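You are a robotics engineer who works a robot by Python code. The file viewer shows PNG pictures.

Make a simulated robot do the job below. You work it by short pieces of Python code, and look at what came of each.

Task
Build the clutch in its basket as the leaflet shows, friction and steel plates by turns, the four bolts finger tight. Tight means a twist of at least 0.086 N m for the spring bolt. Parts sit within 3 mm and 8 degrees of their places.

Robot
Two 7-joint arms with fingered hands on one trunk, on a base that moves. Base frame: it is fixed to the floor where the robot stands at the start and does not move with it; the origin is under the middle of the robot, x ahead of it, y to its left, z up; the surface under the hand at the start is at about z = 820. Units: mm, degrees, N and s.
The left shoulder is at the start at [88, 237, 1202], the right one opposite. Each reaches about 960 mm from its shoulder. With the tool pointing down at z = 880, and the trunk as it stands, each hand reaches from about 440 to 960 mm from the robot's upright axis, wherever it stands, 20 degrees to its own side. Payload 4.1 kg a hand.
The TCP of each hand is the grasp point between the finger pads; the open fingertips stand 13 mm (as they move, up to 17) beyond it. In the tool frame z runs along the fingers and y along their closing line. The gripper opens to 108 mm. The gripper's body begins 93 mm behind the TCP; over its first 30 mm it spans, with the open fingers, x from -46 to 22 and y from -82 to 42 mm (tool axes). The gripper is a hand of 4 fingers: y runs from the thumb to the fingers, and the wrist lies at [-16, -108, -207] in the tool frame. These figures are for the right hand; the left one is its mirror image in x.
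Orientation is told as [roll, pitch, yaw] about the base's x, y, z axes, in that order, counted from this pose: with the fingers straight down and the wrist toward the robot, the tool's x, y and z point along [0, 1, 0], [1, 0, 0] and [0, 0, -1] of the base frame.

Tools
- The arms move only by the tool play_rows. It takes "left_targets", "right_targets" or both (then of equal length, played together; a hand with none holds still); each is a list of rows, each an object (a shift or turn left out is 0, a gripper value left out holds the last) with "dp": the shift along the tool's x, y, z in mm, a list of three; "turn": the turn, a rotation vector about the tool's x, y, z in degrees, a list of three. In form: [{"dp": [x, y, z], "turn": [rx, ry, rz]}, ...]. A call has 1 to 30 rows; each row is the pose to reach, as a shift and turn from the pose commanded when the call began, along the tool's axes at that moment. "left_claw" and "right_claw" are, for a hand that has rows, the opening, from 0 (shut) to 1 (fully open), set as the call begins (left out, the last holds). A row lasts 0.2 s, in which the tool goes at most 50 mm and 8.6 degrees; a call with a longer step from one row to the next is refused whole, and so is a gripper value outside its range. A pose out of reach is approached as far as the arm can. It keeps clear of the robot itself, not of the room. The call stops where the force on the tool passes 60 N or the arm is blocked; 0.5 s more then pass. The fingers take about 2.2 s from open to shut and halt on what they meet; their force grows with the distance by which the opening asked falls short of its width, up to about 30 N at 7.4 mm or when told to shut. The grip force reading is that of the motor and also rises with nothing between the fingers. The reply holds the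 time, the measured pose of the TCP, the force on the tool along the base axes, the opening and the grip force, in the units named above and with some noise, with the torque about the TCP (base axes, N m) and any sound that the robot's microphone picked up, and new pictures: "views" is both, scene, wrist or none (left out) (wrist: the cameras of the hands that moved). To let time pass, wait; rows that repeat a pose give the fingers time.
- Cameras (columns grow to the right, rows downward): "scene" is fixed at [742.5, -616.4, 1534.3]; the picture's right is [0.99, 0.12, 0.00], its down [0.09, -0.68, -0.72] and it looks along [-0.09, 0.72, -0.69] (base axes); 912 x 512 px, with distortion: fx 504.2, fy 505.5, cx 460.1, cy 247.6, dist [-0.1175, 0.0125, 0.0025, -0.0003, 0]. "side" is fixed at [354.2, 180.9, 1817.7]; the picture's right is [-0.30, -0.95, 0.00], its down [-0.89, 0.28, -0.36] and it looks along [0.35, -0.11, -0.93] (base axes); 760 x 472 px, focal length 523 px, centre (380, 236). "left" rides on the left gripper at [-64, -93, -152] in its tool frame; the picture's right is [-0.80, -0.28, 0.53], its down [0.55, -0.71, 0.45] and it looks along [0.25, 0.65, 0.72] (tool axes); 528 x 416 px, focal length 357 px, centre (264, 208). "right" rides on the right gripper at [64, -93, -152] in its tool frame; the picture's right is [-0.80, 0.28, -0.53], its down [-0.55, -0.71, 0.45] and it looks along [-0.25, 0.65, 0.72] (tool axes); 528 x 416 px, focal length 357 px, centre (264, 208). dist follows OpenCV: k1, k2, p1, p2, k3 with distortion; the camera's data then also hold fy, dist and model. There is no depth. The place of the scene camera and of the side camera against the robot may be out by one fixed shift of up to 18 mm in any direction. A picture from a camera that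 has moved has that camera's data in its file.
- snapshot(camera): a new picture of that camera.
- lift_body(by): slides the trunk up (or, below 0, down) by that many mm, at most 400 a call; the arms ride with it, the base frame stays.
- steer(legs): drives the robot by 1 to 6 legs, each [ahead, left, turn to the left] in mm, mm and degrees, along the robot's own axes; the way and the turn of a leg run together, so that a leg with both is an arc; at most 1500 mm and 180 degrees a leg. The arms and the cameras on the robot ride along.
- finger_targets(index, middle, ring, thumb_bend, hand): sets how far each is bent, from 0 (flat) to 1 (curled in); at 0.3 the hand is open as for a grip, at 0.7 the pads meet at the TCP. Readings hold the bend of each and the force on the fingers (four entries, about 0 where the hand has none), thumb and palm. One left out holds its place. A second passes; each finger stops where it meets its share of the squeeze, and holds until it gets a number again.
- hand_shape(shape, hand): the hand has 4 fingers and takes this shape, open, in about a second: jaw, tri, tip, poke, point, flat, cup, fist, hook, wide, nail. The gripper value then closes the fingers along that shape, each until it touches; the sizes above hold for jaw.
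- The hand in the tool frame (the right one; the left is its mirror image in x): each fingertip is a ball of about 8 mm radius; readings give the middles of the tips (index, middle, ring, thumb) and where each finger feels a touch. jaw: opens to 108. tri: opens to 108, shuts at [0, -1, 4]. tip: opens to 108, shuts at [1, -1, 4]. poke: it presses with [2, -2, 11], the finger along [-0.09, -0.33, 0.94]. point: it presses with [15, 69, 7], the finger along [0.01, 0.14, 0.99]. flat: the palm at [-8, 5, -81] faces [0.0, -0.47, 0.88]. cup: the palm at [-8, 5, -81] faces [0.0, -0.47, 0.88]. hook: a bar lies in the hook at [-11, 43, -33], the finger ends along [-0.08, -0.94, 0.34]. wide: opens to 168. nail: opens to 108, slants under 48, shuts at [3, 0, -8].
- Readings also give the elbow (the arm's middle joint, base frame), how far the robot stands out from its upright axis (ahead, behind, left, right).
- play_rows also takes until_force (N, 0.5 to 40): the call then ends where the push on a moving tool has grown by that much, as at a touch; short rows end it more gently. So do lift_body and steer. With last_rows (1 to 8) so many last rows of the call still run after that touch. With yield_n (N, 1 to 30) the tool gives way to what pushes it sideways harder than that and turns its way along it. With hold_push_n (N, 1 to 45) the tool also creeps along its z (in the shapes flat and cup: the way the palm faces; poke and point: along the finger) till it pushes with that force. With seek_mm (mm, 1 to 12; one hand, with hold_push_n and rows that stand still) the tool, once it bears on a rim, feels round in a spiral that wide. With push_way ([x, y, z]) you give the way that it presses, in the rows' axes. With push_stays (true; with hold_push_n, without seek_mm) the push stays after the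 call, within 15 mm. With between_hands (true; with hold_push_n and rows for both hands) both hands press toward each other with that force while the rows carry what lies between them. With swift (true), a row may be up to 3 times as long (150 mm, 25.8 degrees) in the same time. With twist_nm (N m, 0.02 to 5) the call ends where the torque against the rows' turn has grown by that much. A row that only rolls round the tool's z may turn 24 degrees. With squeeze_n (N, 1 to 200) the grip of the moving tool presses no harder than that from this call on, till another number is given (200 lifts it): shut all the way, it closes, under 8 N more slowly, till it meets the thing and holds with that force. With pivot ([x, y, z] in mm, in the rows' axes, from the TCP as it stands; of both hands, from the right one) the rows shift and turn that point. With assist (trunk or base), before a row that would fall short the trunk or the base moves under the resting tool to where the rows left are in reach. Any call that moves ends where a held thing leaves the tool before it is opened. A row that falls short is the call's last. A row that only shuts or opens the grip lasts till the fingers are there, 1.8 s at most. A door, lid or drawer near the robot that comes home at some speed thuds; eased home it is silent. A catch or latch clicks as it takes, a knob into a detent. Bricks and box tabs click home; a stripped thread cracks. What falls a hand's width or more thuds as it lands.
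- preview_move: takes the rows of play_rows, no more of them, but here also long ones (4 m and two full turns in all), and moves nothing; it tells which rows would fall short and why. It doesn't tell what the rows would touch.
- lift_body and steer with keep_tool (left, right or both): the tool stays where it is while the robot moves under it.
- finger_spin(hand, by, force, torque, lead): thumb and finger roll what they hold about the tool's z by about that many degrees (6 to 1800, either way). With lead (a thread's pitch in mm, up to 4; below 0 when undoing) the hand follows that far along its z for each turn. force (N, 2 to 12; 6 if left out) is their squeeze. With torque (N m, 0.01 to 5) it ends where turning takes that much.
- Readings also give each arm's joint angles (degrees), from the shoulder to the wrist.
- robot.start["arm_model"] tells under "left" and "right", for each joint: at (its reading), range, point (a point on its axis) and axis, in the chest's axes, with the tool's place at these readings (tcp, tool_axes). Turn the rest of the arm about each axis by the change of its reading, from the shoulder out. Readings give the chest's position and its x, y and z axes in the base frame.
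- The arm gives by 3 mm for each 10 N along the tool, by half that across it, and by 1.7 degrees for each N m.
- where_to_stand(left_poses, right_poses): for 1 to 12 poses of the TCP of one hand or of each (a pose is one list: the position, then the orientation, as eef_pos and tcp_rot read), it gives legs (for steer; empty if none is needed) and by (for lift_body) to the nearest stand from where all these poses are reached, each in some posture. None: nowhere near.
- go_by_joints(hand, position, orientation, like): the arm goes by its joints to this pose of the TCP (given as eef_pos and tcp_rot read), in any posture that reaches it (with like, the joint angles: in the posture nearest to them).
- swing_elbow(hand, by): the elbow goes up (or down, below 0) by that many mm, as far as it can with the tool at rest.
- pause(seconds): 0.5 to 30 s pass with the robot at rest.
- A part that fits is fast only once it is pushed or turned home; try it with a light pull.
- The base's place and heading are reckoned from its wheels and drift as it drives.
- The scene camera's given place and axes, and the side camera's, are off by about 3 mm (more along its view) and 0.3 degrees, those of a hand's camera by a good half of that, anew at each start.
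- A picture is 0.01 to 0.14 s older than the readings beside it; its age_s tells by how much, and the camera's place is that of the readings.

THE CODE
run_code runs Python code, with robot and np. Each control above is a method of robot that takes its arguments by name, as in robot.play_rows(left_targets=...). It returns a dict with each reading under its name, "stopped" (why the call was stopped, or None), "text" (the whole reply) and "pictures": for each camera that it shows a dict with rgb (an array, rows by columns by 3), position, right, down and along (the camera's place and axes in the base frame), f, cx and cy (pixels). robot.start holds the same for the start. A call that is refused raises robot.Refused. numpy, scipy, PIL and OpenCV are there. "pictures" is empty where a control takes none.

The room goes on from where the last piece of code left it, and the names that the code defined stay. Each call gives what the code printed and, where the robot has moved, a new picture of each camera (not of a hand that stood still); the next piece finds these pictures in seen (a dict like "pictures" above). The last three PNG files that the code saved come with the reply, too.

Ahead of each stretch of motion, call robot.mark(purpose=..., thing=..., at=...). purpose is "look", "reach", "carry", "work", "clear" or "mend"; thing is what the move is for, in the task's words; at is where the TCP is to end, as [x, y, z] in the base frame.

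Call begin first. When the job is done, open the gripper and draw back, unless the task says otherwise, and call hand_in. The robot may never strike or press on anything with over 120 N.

Request:
begin()

```text
The code runs in /workdir/runs/start0.
t: 0.0
left_eef_pos: [601.5, 306.1, 1149.3]
left_tcp_rot: [0.0, 0.1, 0.1]
left_contact_force: [0.4, -0.3, -0.5]
left_moment: [0.06, -0.03, 0.01]
left_grip_width: 107.6
left_finger_force: 0.1
left_shape: jaw
left_bend: [0.3, 0.3, 0.3, 0.3]
left_finger forces: [0.0, 0.1, 0.0, 0.0, 0.1, 0.1]
left_fingertips: [[-8.9, 61.3, 4.0], [10.1, 61.6, 4.1], [27.8, 62.4, -0.1], [7.4, -61.2, 1.1]]
left_joint angles: [54.8, 68.1, -23.8, 126.6, 67.0, -99.2, 57.9]
left_elbow: [313.2, 546.7, 1173.0]
right_eef_pos: [655.3, -250.9, 1122.5]
right_tcp_rot: [0.1, 0.1, -0.1]
right_contact_force: [-0.5, 0.5, 0.5]
right_moment: [-0.02, -0.01, -0.02]
right_grip_width: 107.7
right_finger_force: 0.1
right_shape: jaw
right_bend: [0.3, 0.3, 0.3, 0.3]
right_finger forces: [0.1, 0.0, 0.0, 0.0, 0.1, 0.0]
right_fingertips: [[8.9, 61.0, 4.3], [-10.2, 61.4, 3.9], [-28.4, 62.6, -0.4], [-7.0, -60.8, 1.7]]
right_joint angles: [69.7, 65.2, -38.9, 98.2, -112.9, 87.7, -137.6]
right_elbow: [353.1, -514.0, 1217.9]
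trunk travel left (down, up): [-700.0, 240.0]
robot x, y, heading: [-2.1, -1.6, -0.2]
stands out: [738.0, 289.0, 629.0, 597.0]
chest position: [5.6, 0.1, 1193.5]
chest axes: [[1.0, 0.0, -0.0042], [0.0, 1.0, -0.0001], [0.0042, 0.0001, 1.0]]
at 0 s; pictures: scene, right, left, side
```

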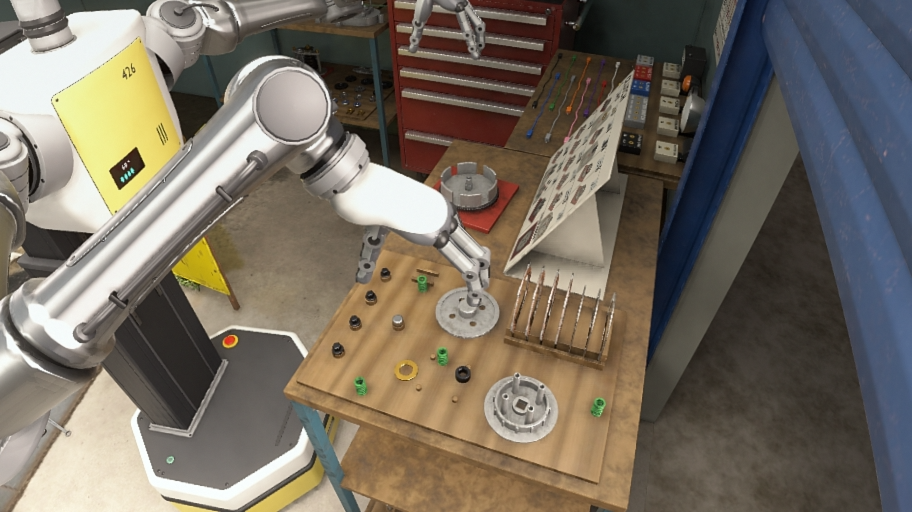

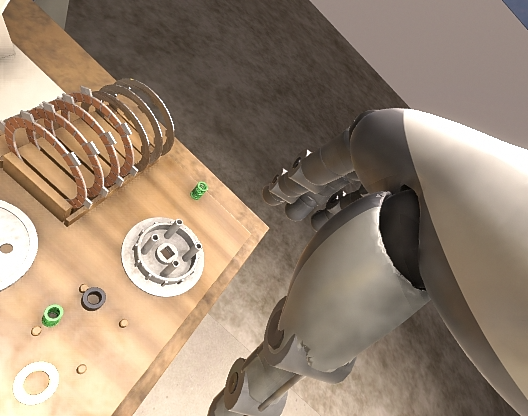

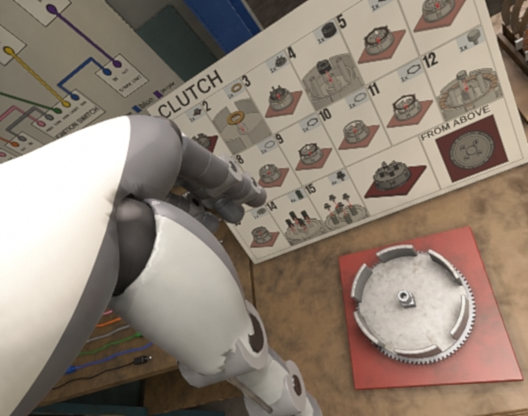

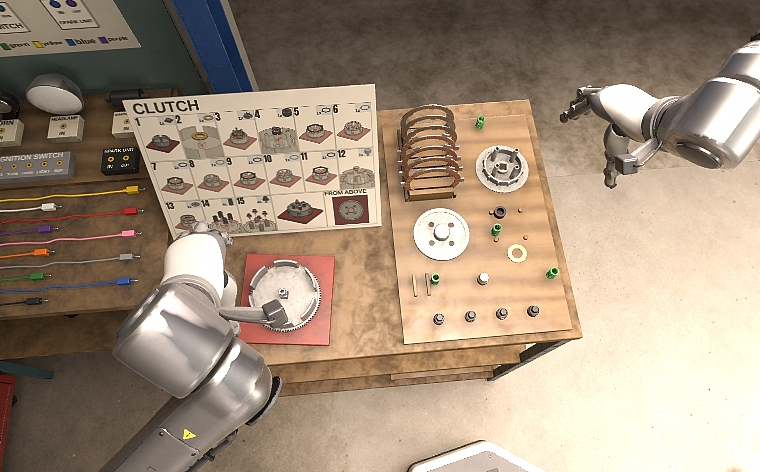

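```python
import cv2, json
from PIL import Image
print(robot.start.keys())
P0=robot.start['pictures']
for k,v in P0.items():
    print(k,{a:(b if a!='rgb' else b.shape) for a,b in v.items()})
def crop(pic,x0,y0,x1,y1,s,name):
    im=pic['rgb'] if isinstance(pic,dict) else pic
    c=im[y0:y1,x0:x1]
    c=cv2.resize(c,None,fx=s,fy=s,interpolation=cv2.INTER_CUBIC)
    Image.fromarray(c).save(name)
crop(P0['side'],120,80,390,240,5,'a.png')
crop(P0['left'],150,0,528,270,4,'b.png')
crop(P0['side'],385,95,585,350,5,'c.png')
print(json.dumps(robot.start['arm_model'],default=str)[:3000])
```

```text
dict_keys(['stopped', 'text', 't', 'left_eef_pos', 'left_tcp_rot', 'left_contact_force', 'left_moment', 'left_grip_width', 'left_finger_force', 'left_shape', 'left_bend', 'left_finger forces', 'left_fingertips', 'left_joint angles', 'left_elbow', 'right_eef_pos', 'right_tcp_rot', 'right_contact_force', 'right_moment', 'right_grip_width', 'right_finger_force', 'right_shape', 'right_bend', 'right_finger forces', 'right_fingertips', 'right_joint angles', 'right_elbow', 'trunk travel left (down, up)', 'robot x, y, heading', 'stands out', 'chest position', 'chest axes', 'pictures', 'arm_model'])
scene {'position': array([ 742.5, -616.4, 1534.3]), 'right': array([0.9922, 0.1244, 0.    ]), 'down': array([ 0.0859, -0.6848, -0.7236]), 'along': array([-0.09  ,  0.718 , -0.6902]), 'f': 504.2, 'cx': 460.1, 'cy': 247.6, 'fy': 505.5, 'dist': array([-0.1175,  0.0125,  0.0025, -0.0003,  0.    ]), 'model': 'radial', 'age_s': 0.017, 'rgb': (512, 912, 3)}
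right {'position': array([ 564.1, -186.7, 1274.3]), 'right': array([ 0.2849, -0.7981,  0.531 ]), 'down': array([-0.705 , -0.5497, -0.4481]), 'along': array([ 0.6495, -0.2467, -0.7193]), 'f': 356.7, 'cx': 264.0, 'cy': 208.0, 'age_s': 0.023, 'rgb': (416, 528, 3)}
left {'position': array([ 509.6,  241.5, 1300.4]), 'right': array([-0.283 , -0.7984, -0.5314]), 'down': array([-0.706 ,  0.5484, -0.448 ]), 'along': array([ 0.6492,  0.2484, -0.719 ]), 'f': 356.7, 'cx': 264.0, 'cy': 208.0, 'age_s': 0.028, 'rgb': (416, 528, 3)}
side {'position': array([ 354.2,  180.9, 1817.7]), 'right': array([-0.3042, -0.9526,  0.    ]), 'down': array([-0.8879,  0.2836, -0.3623]), 'along': array([ 0.3451, -0.1102, -0.9321]), 'f': 522.9, 'cx': 380.0, 'cy': 236.0, 'age_s': 0.036, 'rgb': (472, 760, 3)}
{"left": {"at": [54.77, 68.1, -23.78, 126.57, 66.98, -99.22, 57.88], "range": [[-66.0, 170.0], [-23.0, 147.0], [-147.0, 147.0], [2.0, 144.0], [-164.0, 164.0], [-115.0, 115.0], [-172.0, 172.0]], "point": [[65.0, 165.5, 0.6], [82.8, 236.4, 9.5], [142.0, 333.9, -3.8], [304.8, 548.5, -20.1], [366.4, 474.0, 33.0], [482.2, 321.1, 166.6], [515.6, 321.2, 122.9]], "axis": [[0.0012, -0.9553, -0.2957], [0.5736, -0.2415, 0.7827], [-0.5156, -0.849, 0.1159], [0.3512, -0.3327, -0.8752], [-0.3205, 0.8356, -0.4463], [-0.6724, -0.5325, -0.5141], [-0.6072, -0.0004, 0.7945]], "slides": [false, false, false, false, false, false, false], "tcp": [591.8, 305.0, -39.6], "tool_axes": [[-0.0009, 1.0, -0.0002], [1.0, 0.0009, 0.0068], [0.0068, -0.0002, -1.0]]}, "right": {"at": [69.72, 65.25, -38.93, 98.23, -112.93, 87.74, -137.56], "range": [[-66.0, 170.0], [-23.0, 147.0], [-147.0, 147.0], [2.0, 144.0], [-164.0, 164.0], [-115.0, 115.0], [-172.0, 172.0]], "point": [[65.0, -165.8, 0.6], [85.4, -235.2, 14.2], [157.4, -324.7, 14.3], [347.7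, -515.6, 27.9], [434.8, -466.0, 73.8], [536.6, -266.5, 140.7], [570.1, -266.5, 97.0]], "axis": [[-0.0012, -0.9554, 0.2954], [-0.3429, -0.2771, -0.8976], [0.627, -0.7791, 0.001], [-0.3287, -0.2634, 0.907], [0.6093, 0.6746, 0.4168], [-0.5365, 0.7377, -0.4098], [0.6075, 0.0005, -0.7943]], "slides": [false, false, false, false, false, false, false], "tcp": [646.3, -250.2, -65.5], "tool_axes": [[-0.0006, 1.0, 0.0002], [1.0, 0.0006, 0.0071], [0.0071, 0.0002, -1.0]]}}
at 0 s; pictures: a.png, b.png, c.png
```

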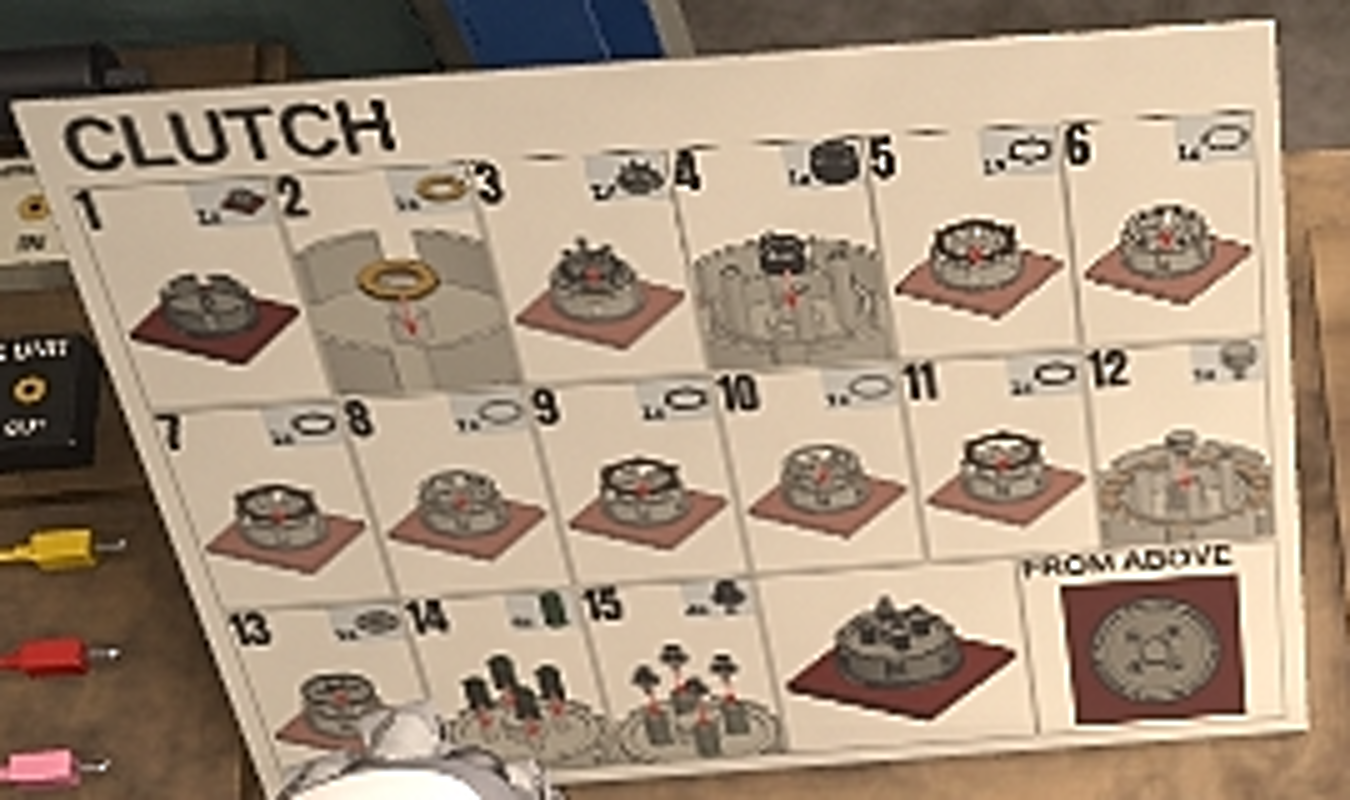

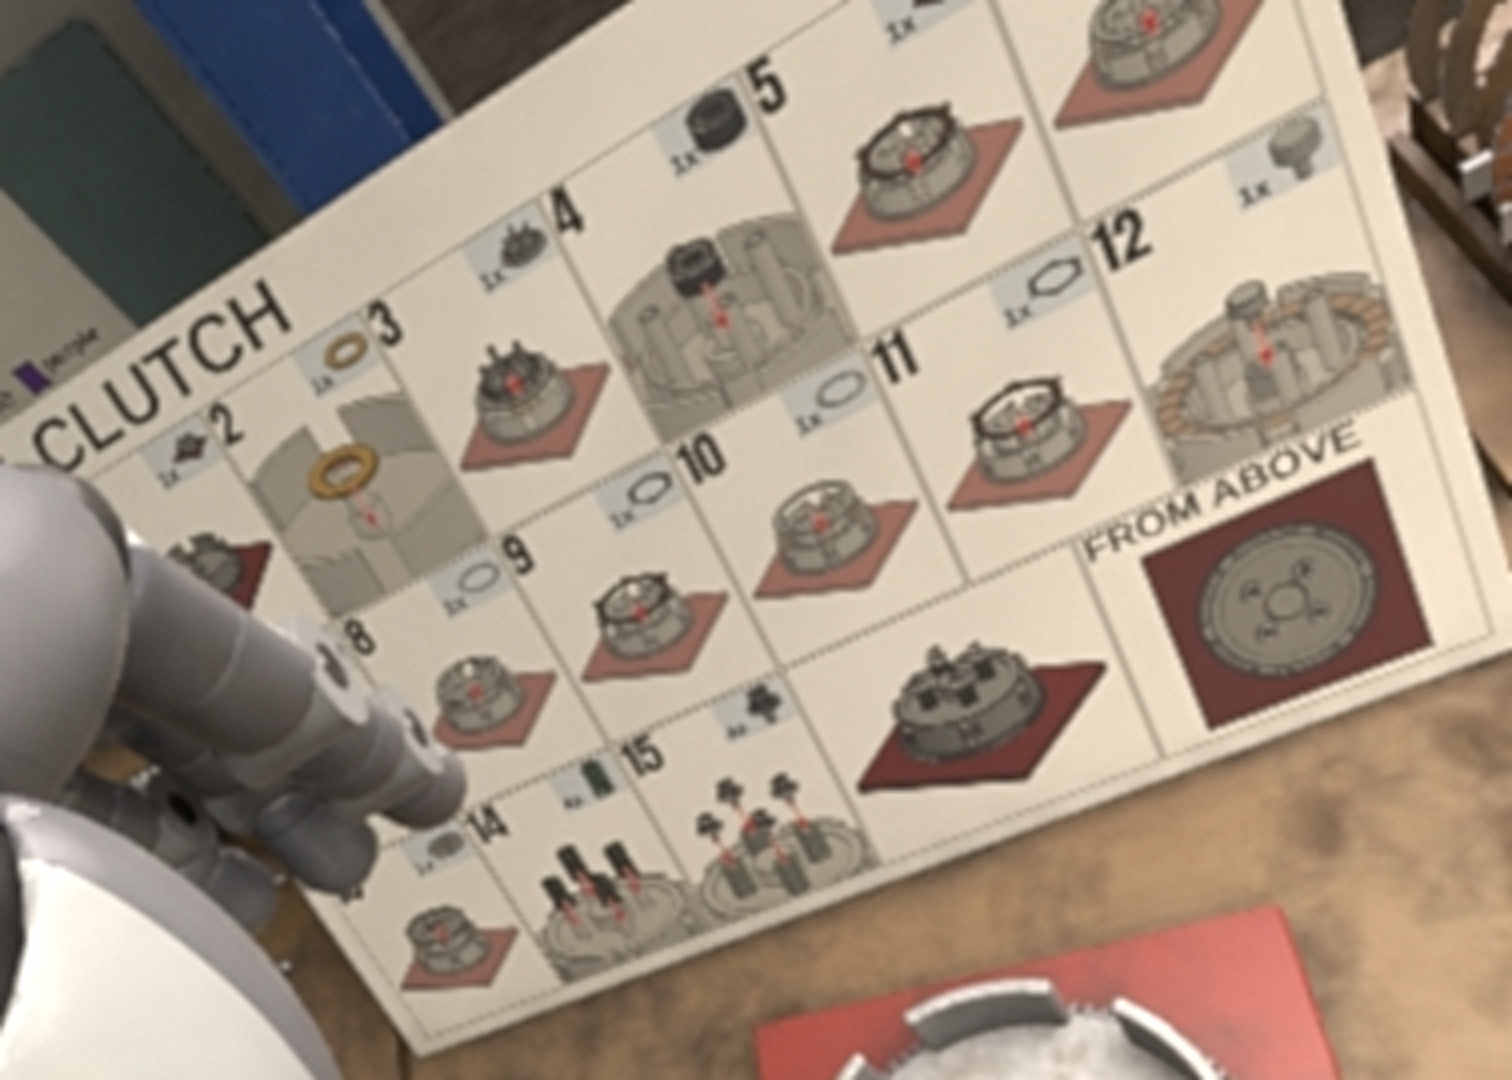

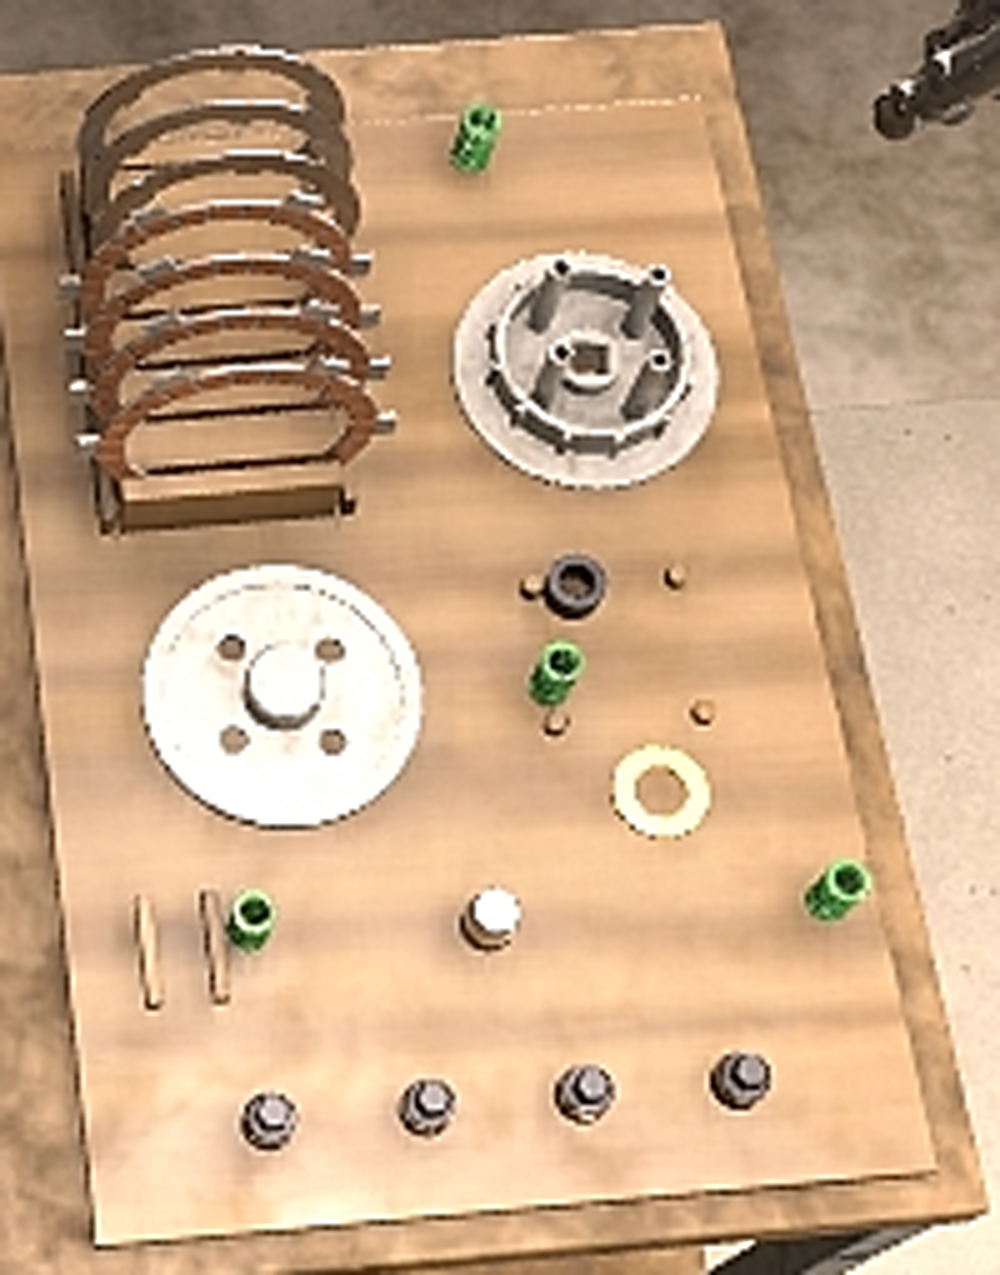

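```python
def avg(cam,n=8):
    ims=[];p=None
    for i in range(n):
        r=robot.snapshot(camera=cam)
        p=r['pictures'][cam]; ims.append(p['rgb'].astype(np.float32))
    q=dict(p); q['rgb']=np.clip(np.mean(ims,0),0,255).astype(np.uint8); q['std']=np.std(ims,0).mean()
    return q
A={c:avg(c) for c in ['scene','side','left','right']}
print({c:A[c]['std'] for c in A})
crop(A['scene'],290,240,640,490,4,'a.png')
crop(A['left'],330,220,528,400,6,'b.png')
crop(A['right'],0,60,270,416,4,'c.png')
```

```text
{'scene': np.float32(0.6908674), 'side': np.float32(0.6791813), 'left': np.float32(4.8818345), 'right': np.float32(5.0805244)}
at 0 s; pictures: a.png, b.png, c.png
```

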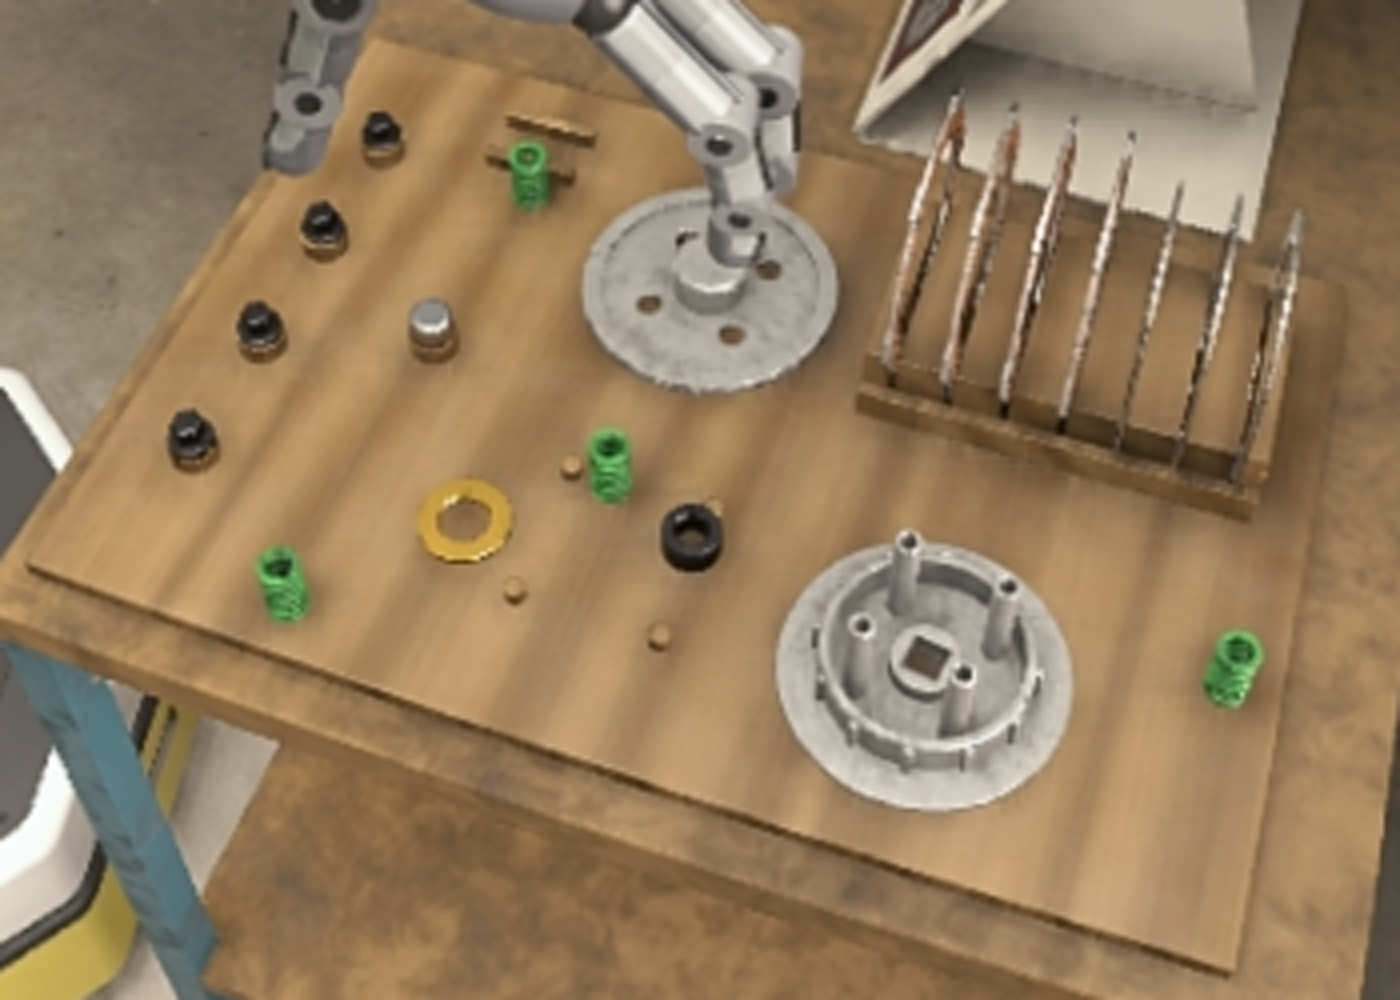

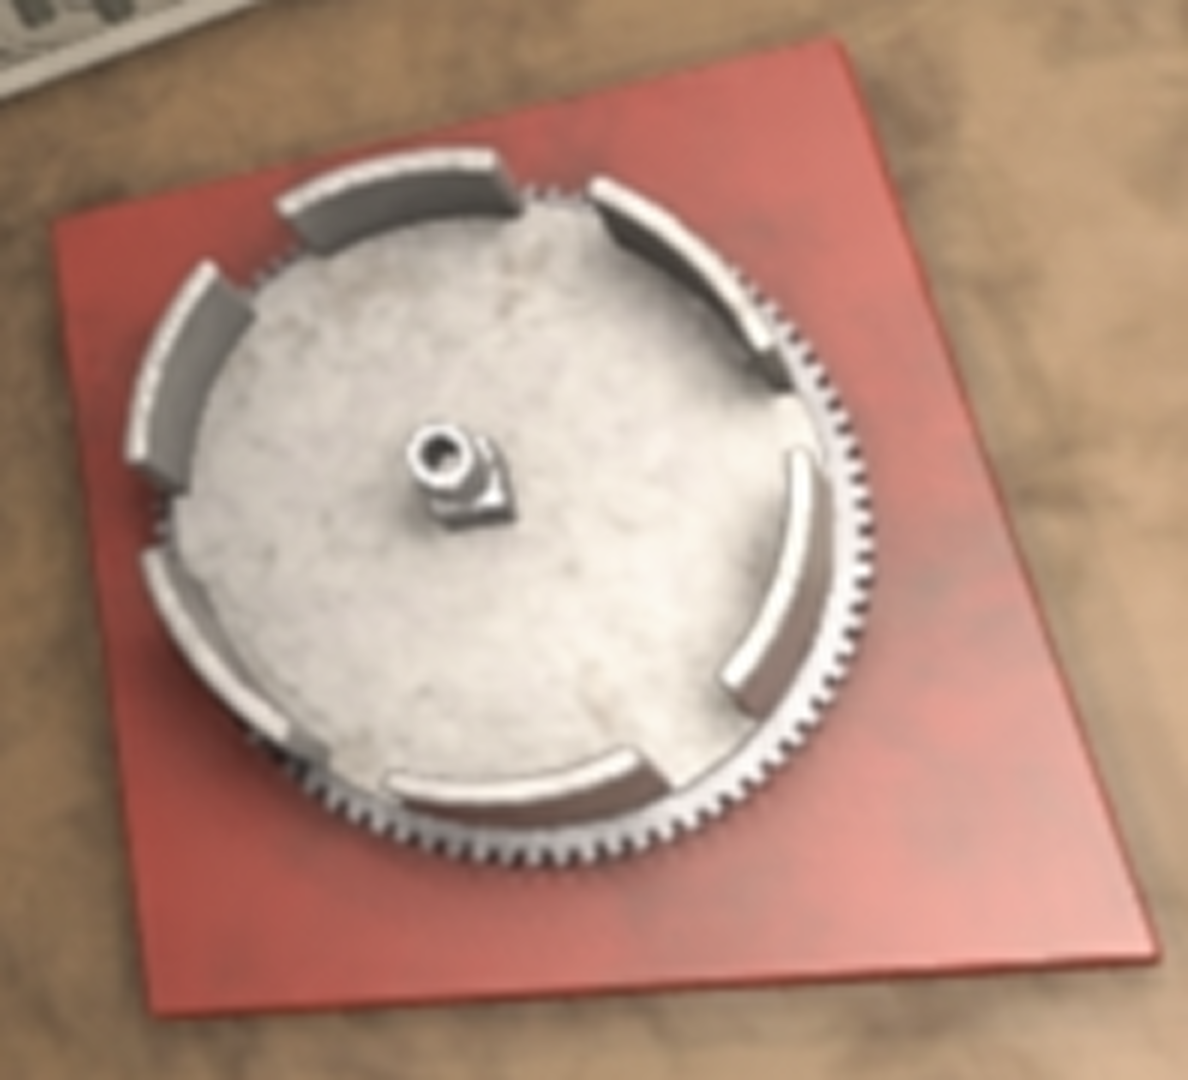

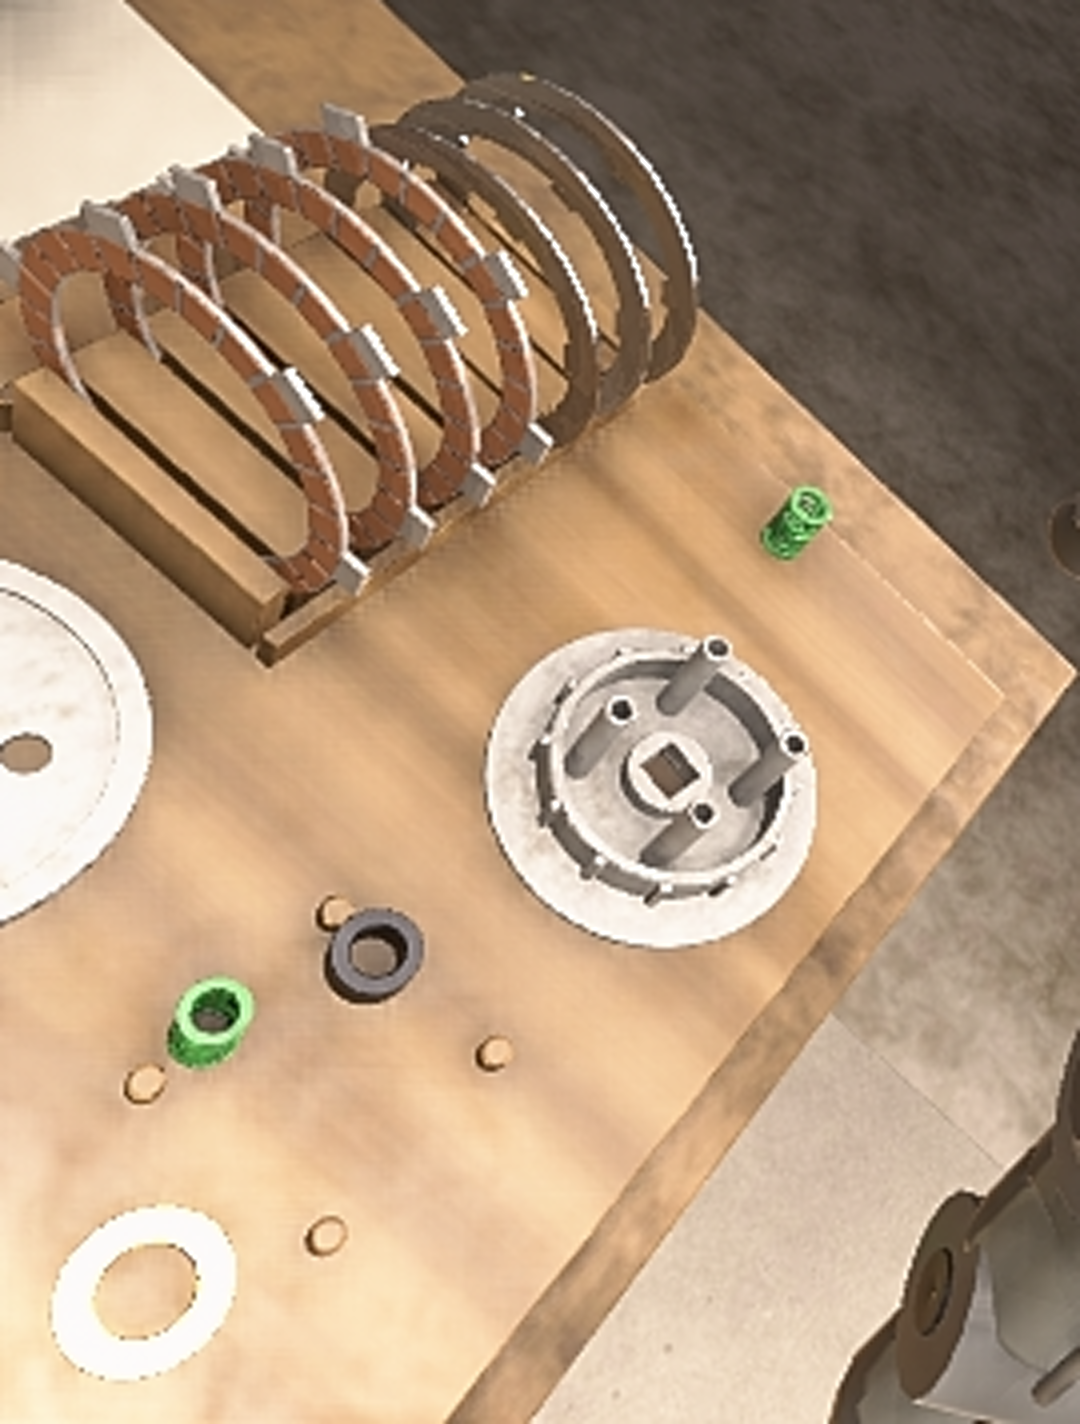

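```python
from scipy.spatial.transform import Rotation as Rot
from scipy.optimize import least_squares
def camR(p): return np.array([p['right'],p['down'],p['along']],float)
def ray(p,u,v):
    if 'dist' in p and p.get('dist') is not None:
        K=np.array([[p['f'],0,p['cx']],[0,p.get('fy',p['f']),p['cy']],[0,0,1]])
        x,y=cv2.undistortPointsIter(np.array([[[u,v]]],float),K,np.array(p['dist'],float),None,None,(3,50,1e-9))[0,0]
    else:
        x=(u-p['cx'])/p['f']; y=(v-p['cy'])/p['f']
    d=camR(p).T@np.array([x,y,1.]); return np.array(p['position'],float),d/np.linalg.norm(d)
def proj(p,X):
    X=np.atleast_2d(np.array(X,float)); c=(X-np.array(p['position']))@camR(p).T
    x=c[:,0]/c[:,2]; y=c[:,1]/c[:,2]
    if 'dist' in p and p.get('dist') is not None:
        k1,k2,p1,p2,k3=p['dist']; r2=x*x+y*y; g=1+k1*r2+k2*r2**2+k3*r2**3
        x,y=x*g+2*p1*x*y+p2*(r2+2*x*x), y*g+p1*(r2+2*y*y)+2*p2*x*y
    return np.stack([p['f']*x+p['cx'],p.get('fy',p['f'])*y+p['cy']],1)
def onz(p,u,v,z):
    o,d=ray(p,u,v); return o+d*(z-o[2])/d[2]
def tri(obs):
    M=np.zeros((3,3));b=np.zeros(3);rs=[]
    for p,u,v in obs:
        o,d=ray(p,u,v);Q=np.eye(3)-np.outer(d,d);M+=Q;b+=Q@o;rs.append((o,Q))
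    X=np.linalg.solve(M,b); return X,[np.linalg.norm(Q@(X-o)) for o,Q in rs]
def uc(x,y,x0,y0,s): return (x0+(x+.5)/s-.5,y0+(y+.5)/s-.5)
sd=lambda x,y:uc(x,y,385,95,5); sc=lambda x,y:uc(x,y,290,240,4); rt=lambda x,y:uc(x,y,0,60,4)
pts={
'post1':dict(side=sd(561,267),scene=sc(1008,587),right=rt(716,649)),
'post2':dict(side=sd(659,274),scene=sc(963,673),right=rt(795,744)),
'post3':dict(side=sd(659,359),scene=sc(862,625),right=rt(703,812)),
'post4':dict(side=sd(561,352),scene=sc(908,541),right=rt(621,709)),
'sprA':dict(side=sd(482,120),scene=sc(1240,648),right=rt(810,505)),
'sprB':dict(side=sd(563,660),scene=sc(609,444),right=rt(216,1010)),
'nut':dict(side=sd(578,582),scene=sc(692,529),right=rt(376,950)),
'washer':dict(side=sd(661,790),scene=sc(465,519),right=rt(145,1291)),
'peg1':dict(side=sd(675,575),scene=sc(659,635),right=rt(495,1053)),
'peg2':dict(side=sd(703,711),scene=sc(514,588),right=rt(327,1235)),
'peg3':dict(side=sd(556,722),scene=sc(571,465),right=rt(146,1083)),
'tablecorner':dict(side=sd(718,22),right=rt(1076,671)),
'boardcorner':dict(side=sd(703,97),scene=sc(1230,968),right=rt(1002,695)),
'sprC':dict(side=sd(848,878),scene=sc(279,563)),
'sprD':dict(side=sd(254,910),scene=sc(528,155)),
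'push':dict(side=sd(496,909),scene=sc(432,316)),
'b1':dict(side=sd(273,1109),scene=sc(381,123)),
'b2':dict(side=sd(432,1096),scene=sc(322,213)),
'b3':dict(side=sd(591,1082),scene=sc(258,314)),
'b4':dict(side=sd(749,1069),scene=sc(188,423)),
}
for k,o in pts.items():
    X,e=tri([(A[c],*o[c]) for c in o if c!='right' or 'scene' not in o]); s=f"{k} {X.round(1)} {np.round(e,1)}"
    if 'right' in o:
        s+=f"  right-on-z {onz(A['right'],*o['right'],X[2]).round(1)}"
    print(s)
crop(A['side'],235,245,345,355,9,'a.png')
crop(A['scene'],425,150,535,245,9,'b.png')
crop(A['side'],392,95,472,210,9,'c.png')
```

```text
post1 [ 812.  -216.3  884. ] [0.6 0.6]  right-on-z [ 814.4 -221.5  884. ]
post2 [ 796.7 -253.2  884.3] [0.6 0.6]  right-on-z [ 800.  -257.9  884.3]
post3 [ 760.1 -237.9  883.9] [0.3 0.3]  right-on-z [ 763.9 -243.   883.9]
post4 [ 774.9 -201.2  884.4] [0.3 0.3]  right-on-z [ 778.7 -206.7  884.4]
sprA [ 900.2 -220.4  863.4] [1.1 1.1]  right-on-z [ 901.7 -225.6  863.4]
sprB [ 655.9 -157.9  864.1] [0.1 0.1]  right-on-z [ 661.3 -164.3  864.1]
nut [ 691.6 -182.5  847.4] [0.5 0.5]  right-on-z [ 696.8 -187.8  847.4]
washer [ 600.5 -183.   837.8] [0.1 0.1]  right-on-z [ 606.  -188.4  837.8]
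peg1 [ 684.8 -225.   838.6] [0.2 0.2]  right-on-z [ 690.  -231.   838.6]
peg2 [ 626.1 -212.   838.9] [0.3 0.3]  right-on-z [ 632.2 -217.8  838.9]
peg3 [ 639.1 -153.6  840.2] [0.3 0.3]  right-on-z [ 644.9 -160.   840.2]
tablecorner [ 940.1 -361.3  821.9] [1.7 1.7]  right-on-z [ 941.6 -362.9  821.9]
boardcorner [ 896.8 -329.7  835.9] [0.7 0.7]  right-on-z [ 898.2 -331.4  835.9]
sprC [ 539.3 -227.6  863.4] [0.4 0.4]
sprD [596.2  -7.1 863.6] [0.4 0.4]
push [570.4 -97.1 855.8] [0.3 0.3]
b1 [523.1  10.9 856.4] [0.6 0.6]
b2 [509.7 -47.2 856.8] [0.6 0.6]
b3 [ 496.5 -105.9  856.2] [0.7 0.7]
b4 [ 483.1 -164.4  855.8] [0.8 0.8]
at 0 s; pictures: a.png, b.png, c.png
```

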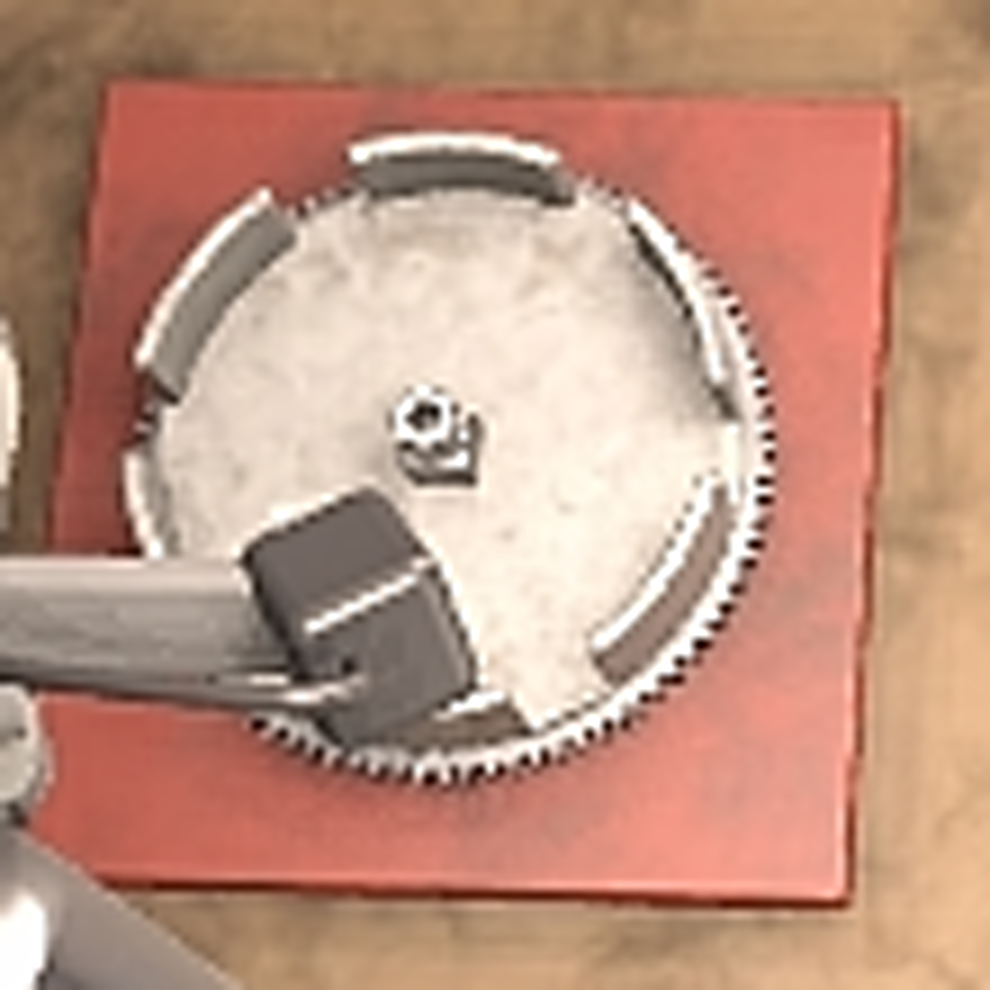

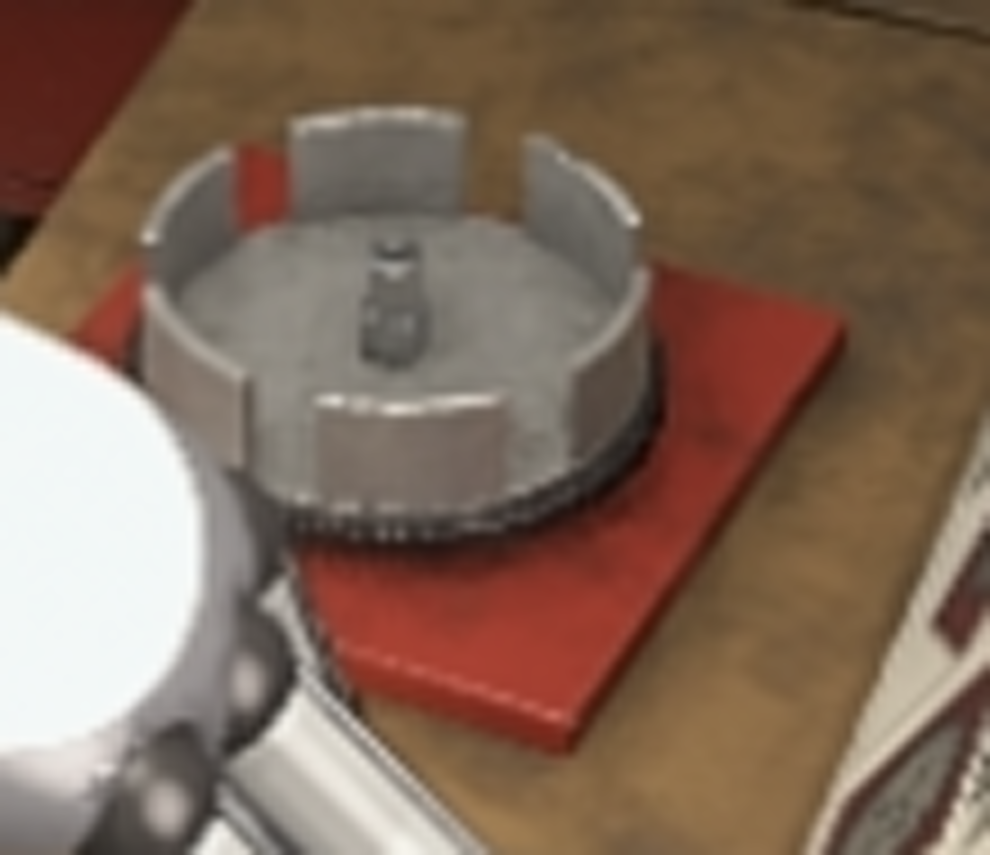

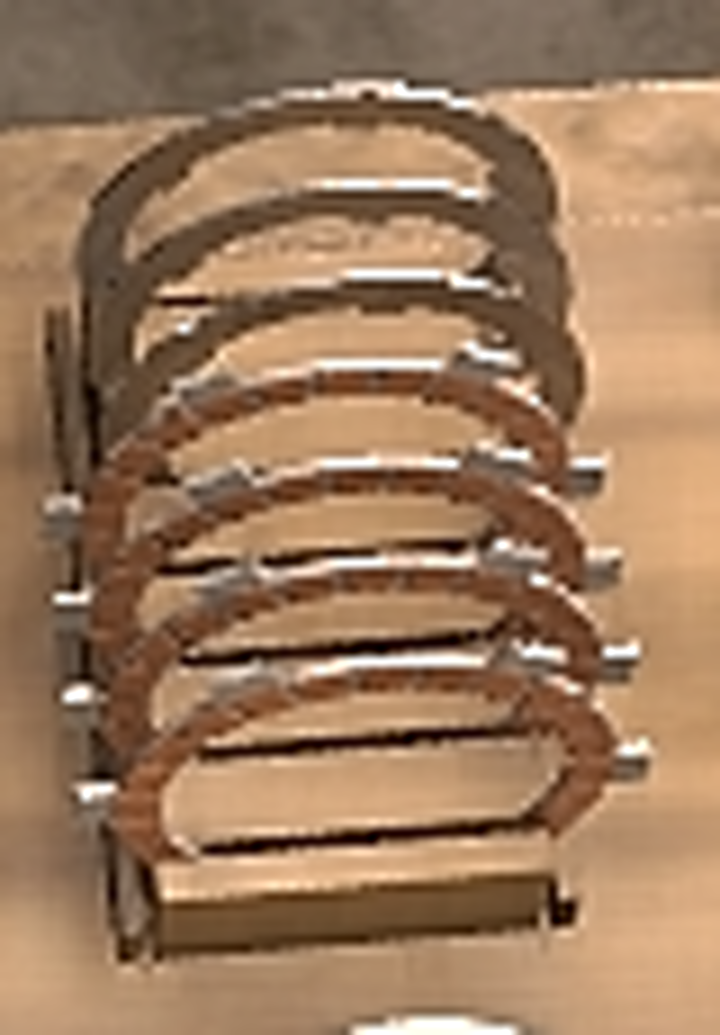

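```python
lf=lambda x,y:uc(x,y,330,220,6); s2=lambda x,y:uc(x,y,235,245,9); c2=lambda x,y:uc(x,y,425,150,9)
pts.update({
'shaft':dict(left=lf(440,457),side=s2(426,415),scene=c2(396,251)),
'redFL':dict(left=lf(50,224),side=s2(108,82),scene=c2(845,315)),
'redFR':dict(left=lf(836,37),side=s2(898,101),scene=c2(574,722)),
'redNR':dict(left=lf(1161,953),side=s2(849,897)),
'f1':dict(left=lf(284,207),side=s2(354,155),scene=c2(636,226)),
'f2':dict(left=lf(494,158),side=s2(556,157),scene=c2(646,272)),
'f3':dict(left=lf(595,184),side=s2(634,206),scene=c2(569,373)),
'f4':dict(left=lf(764,343),side=s2(721,384),scene=c2(503,398)),
'f5':dict(left=lf(799,453),side=s2(714,484),scene=c2(316,398)),
'f6':dict(left=lf(731,680),side=s2(598,645),scene=c2(246,374)),
'f7':dict(left=lf(211,267),side=s2(267,195),scene=c2(532,139)),
'f8':dict(left=lf(136,457),side=s2(143,364),scene=c2(462,119)),
})
del pts['f1'],pts['f2'],pts['f3'],pts['f4'],pts['f5'],pts['f6'],pts['f7'],pts['f8']
fp=[('f1',lf(284,207),s2(354,155)),('f2',lf(494,158),s2(556,157)),('f3',lf(595,184),s2(634,206)),('f4',lf(764,343),s2(721,384)),('f5',lf(799,453),s2(714,484)),('f6',lf(731,680),s2(598,645)),('f7',lf(211,267),s2(267,195)),('f8',lf(136,457),s2(143,364))]
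for n,l,s in fp:
    X,e=tri([(A['left'],*l),(A['side'],*s)]); print(n,X.round(1),np.round(e,1),((proj(A['scene'],X)[0]+.5-[425,150])*9).round())
for n in ['shaft','redFL','redFR','redNR']:
    o=pts[n]; X,e=tri([(A[c],*o[c]) for c in o]); print(n,X.round(1),np.round(e,1))
```

```text
f1 [689.1 268.8 939.6] [2. 2.] [566. 106.]
f2 [677.8 232.8 937.6] [0.4 0.4] [503. 198.]
f3 [664.2 221.4 937.4] [0.6 0.6] [438. 223.]
f4 [627.6 214.9 933.7] [2.8 2.8] [273. 241.]
f5 [610.8 221.  930.3] [3.7 3.7] [204. 233.]
f6 [594.2 250.7 900.1] [3.7 3.7] [155. 259.]
f7 [689.  286.9 933.3] [2.7 2.7] [571.  85.]
f8 [673.6 321.  907.6] [3.9 3.9] [517.  92.]
shaft [650.6 272.  893. ] [3.2 2.9 1.2]
redFL [759.8 324.7 845.4] [3.1 3.1 0.8]
redFR [704.1 162.8 843.8] [2.5 2.1 0.8]
redNR [545.7 219.2 821.9] [3.8 3.8]
at 0 s; pictures: none, as the robot has not moved
```

```python
for n,l,s in fp:
    X=onz(A['side'],*s,890); Y=onz(A['left'],*l,890); print(n,X.round(1),Y.round(1),((proj(A['scene'],X)[0]+.5-[425,150])*9).round())
```

```text
f1 [708.8 275.7 890. ] [713.  270.4 890. ] [642. 268.]
f2 [695.6 235.9 890. ] [699.5 231.4 890. ] [574. 363.]
f3 [680.3 223.2 890. ] [685.  219.2 890. ] [504. 391.]
f4 [638.1 216.  890. ] [644.8 212.3 890. ] [320. 396.]
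f5 [618.4 222.8 890. ] [626.1 218.7 890. ] [240. 372.]
f6 [593.6 253.4 890. ] [599.6 248.9 890. ] [155. 287.]
f7 [705.7 294.9 890. ] [709.8 289.2 890. ] [636. 221.]
f8 [678.1 327.2 890. ] [682.8 320.9 890. ] [535. 138.]
at 0 s; pictures: none, as the robot has not moved
```

```python
scm={'f1':c2(646,272),'f2':c2(569,373),'f3':c2(503,398),'f4':c2(316,398),'f5':c2(246,374),'f6':c2(150,287),'f7':c2(636,226),'f8':c2(532,139)}
for n,l,s in fp: pts[n]=dict(left=l,side=s,scene=scm[n])
def adj(p,t,r):
    q=dict(p); Rm=Rot.from_rotvec(np.radians(r)).as_matrix()
    q['position']=np.array(p['position'])+t
    for k in ['right','down','along']: q[k]=Rm@np.array(p[k])
    return q
names=list(pts); cams=['scene','side','left','right']
X0=np.array([tri([(A[c],*pts[n][c]) for c in pts[n]])[0] for n in names])
def unpack(x):
    sh=x[:3]; C={}
    for i,c in enumerate(cams):
        t=x[3+6*i:6+6*i]+(sh if i<2 else 0); C[c]=adj(A[c],t,x[6+6*i:9+6*i])
    return C,x[27:].reshape(-1,3)
def res(x):
    C,X=unpack(x); r=[x[:3]/9]
    for i,c in enumerate(cams):
        r.append(x[3+6*i:6+6*i]/(2.5 if i<2 else 1.3)); r.append(x[6+6*i:9+6*i]/(0.22 if i<2 else 0.18))
    for j,n in enumerate(names):
        for c in pts[n]: r.append((proj(C[c],X[j])[0]-pts[n][c])/(0.35 if not('corner' in n or 'red' in n) else 0.7))
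    return np.concatenate(r)
s=least_squares(res,np.r_[np.zeros(27),X0.ravel()],loss='soft_l1')
C,X=unpack(s.x); print(s.x[:27].round(2), np.sqrt(np.mean(s.fun**2)))
W={n:X[j] for j,n in enumerate(names)}
for n in names: print(n,W[n].round(1))
```

```text
[ 6.4  -2.83 -6.18  0.31  0.1  -1.8  -0.12  0.02 -0.14  0.1  -0.31  1.18
 -0.13 -0.02  0.06 -0.45 -0.13  0.28 -0.    0.02  0.    0.32  0.18 -0.17
  0.   -0.09 -0.04] 0.4159502325454199
post1 [ 819.6 -222.   877.9]
post2 [ 804.2 -258.9  878.9]
post3 [ 767.7 -243.7  878.4]
post4 [ 782.7 -207.   878.7]
sprA [ 907.8 -226.1  857.6]
sprB [ 663.7 -163.8  858.1]
nut [ 699.6 -187.9  841.3]
washer [ 607.8 -188.3  831.5]
peg1 [ 692.5 -231.2  833.6]
peg2 [ 634.  -218.   833.5]
peg3 [ 647.  -159.4  834.2]
tablecorner [ 946.6 -364.8  817.7]
boardcorner [ 904.3 -334.6  829.7]
sprC [ 547.2 -233.2  858. ]
sprD [604.2 -12.7 856.3]
push [ 578.4 -102.8  849.3]
b1 [531.1   5.4 849. ]
b2 [517.7 -52.8 849.9]
b3 [ 504.5 -111.6  849.7]
b4 [ 491.1 -170.   849.8]
shaft [657.5 270.6 880.4]
redFL [768.3 324.2 832.5]
redFR [711.3 159.3 832.4]
redNR [546.8 216.5 831.8]
f1 [717.9 271.1 879.2]
f2 [704.3 230.9 878.6]
f3 [689.1 218.4 879.1]
f4 [647.  211.4 880.7]
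f5 [628.1 217.9 880.4]
f6 [601.1 248.9 880.7]
f7 [714.7 290.4 879. ]
f8 [686.4 322.8 880.1]
at 0 s; pictures: none, as the robot has not moved
```

```python
CAL=s.x[:27].copy()
def fixcam(p,c):
    i=cams.index(c)
    if i<2: return adj(p,CAL[3+6*i:6+6*i]+CAL[:3],CAL[6+6*i:9+6*i])
    return p
def rect(p,cx,cy,z,half,s=6,grid=10,o=None,ax=None):
    # top view: up = +x, left = +y
    n=int(2*half*s); a=(np.arange(n)+.5)/s-half
    U,V=np.meshgrid(a,a)
    if ax is None: Xs=np.stack([cx-V,cy-U,np.full_like(U,z)],-1)
    else: Xs=np.array([cx,cy,z])+U[...,None]*ax[0]-V[...,None]*ax[1]
    uv=proj(p,Xs.reshape(-1,3)).reshape(n,n,2).astype(np.float32)
    im=cv2.remap(p['rgb'],uv[...,0],uv[...,1],cv2.INTER_CUBIC)
    if grid:
        for g in np.arange(-(half//grid)*grid,half+.1,grid):
            for h in np.arange(-(half//grid)*grid,half+.1,grid):
                c=(int((g+half)*s),int((h+half)*s))
                cv2.circle(im,c,3 if(g==0 and h==0) else 1,(0,0,255) if(g==0 or h==0) else (0,200,255),-1)
    return im
def save(n,*ims):
    h=max(i.shape[0] for i in ims)
    Image.fromarray(np.hstack([np.pad(i,((0,h-i.shape[0]),(0,4),(0,0))) for i in ims])).save(n)
save('a.png',rect(C['left'],657.5,270.6,880,80,5),rect(C['side'],657.5,270.6,880,80,5))
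save('b.png',rect(C['right'],793.5,-233,831,70,5),rect(C['scene'],793.5,-233,831,70,5),rect(C['side'],793.5,-233,831,70,5))
save('c.png',rect(C['scene'],690,-45,834,75,5),rect(C['side'],690,-45,834,75,5))
```

```text
at 0 s; pictures: a.png, c.png
```

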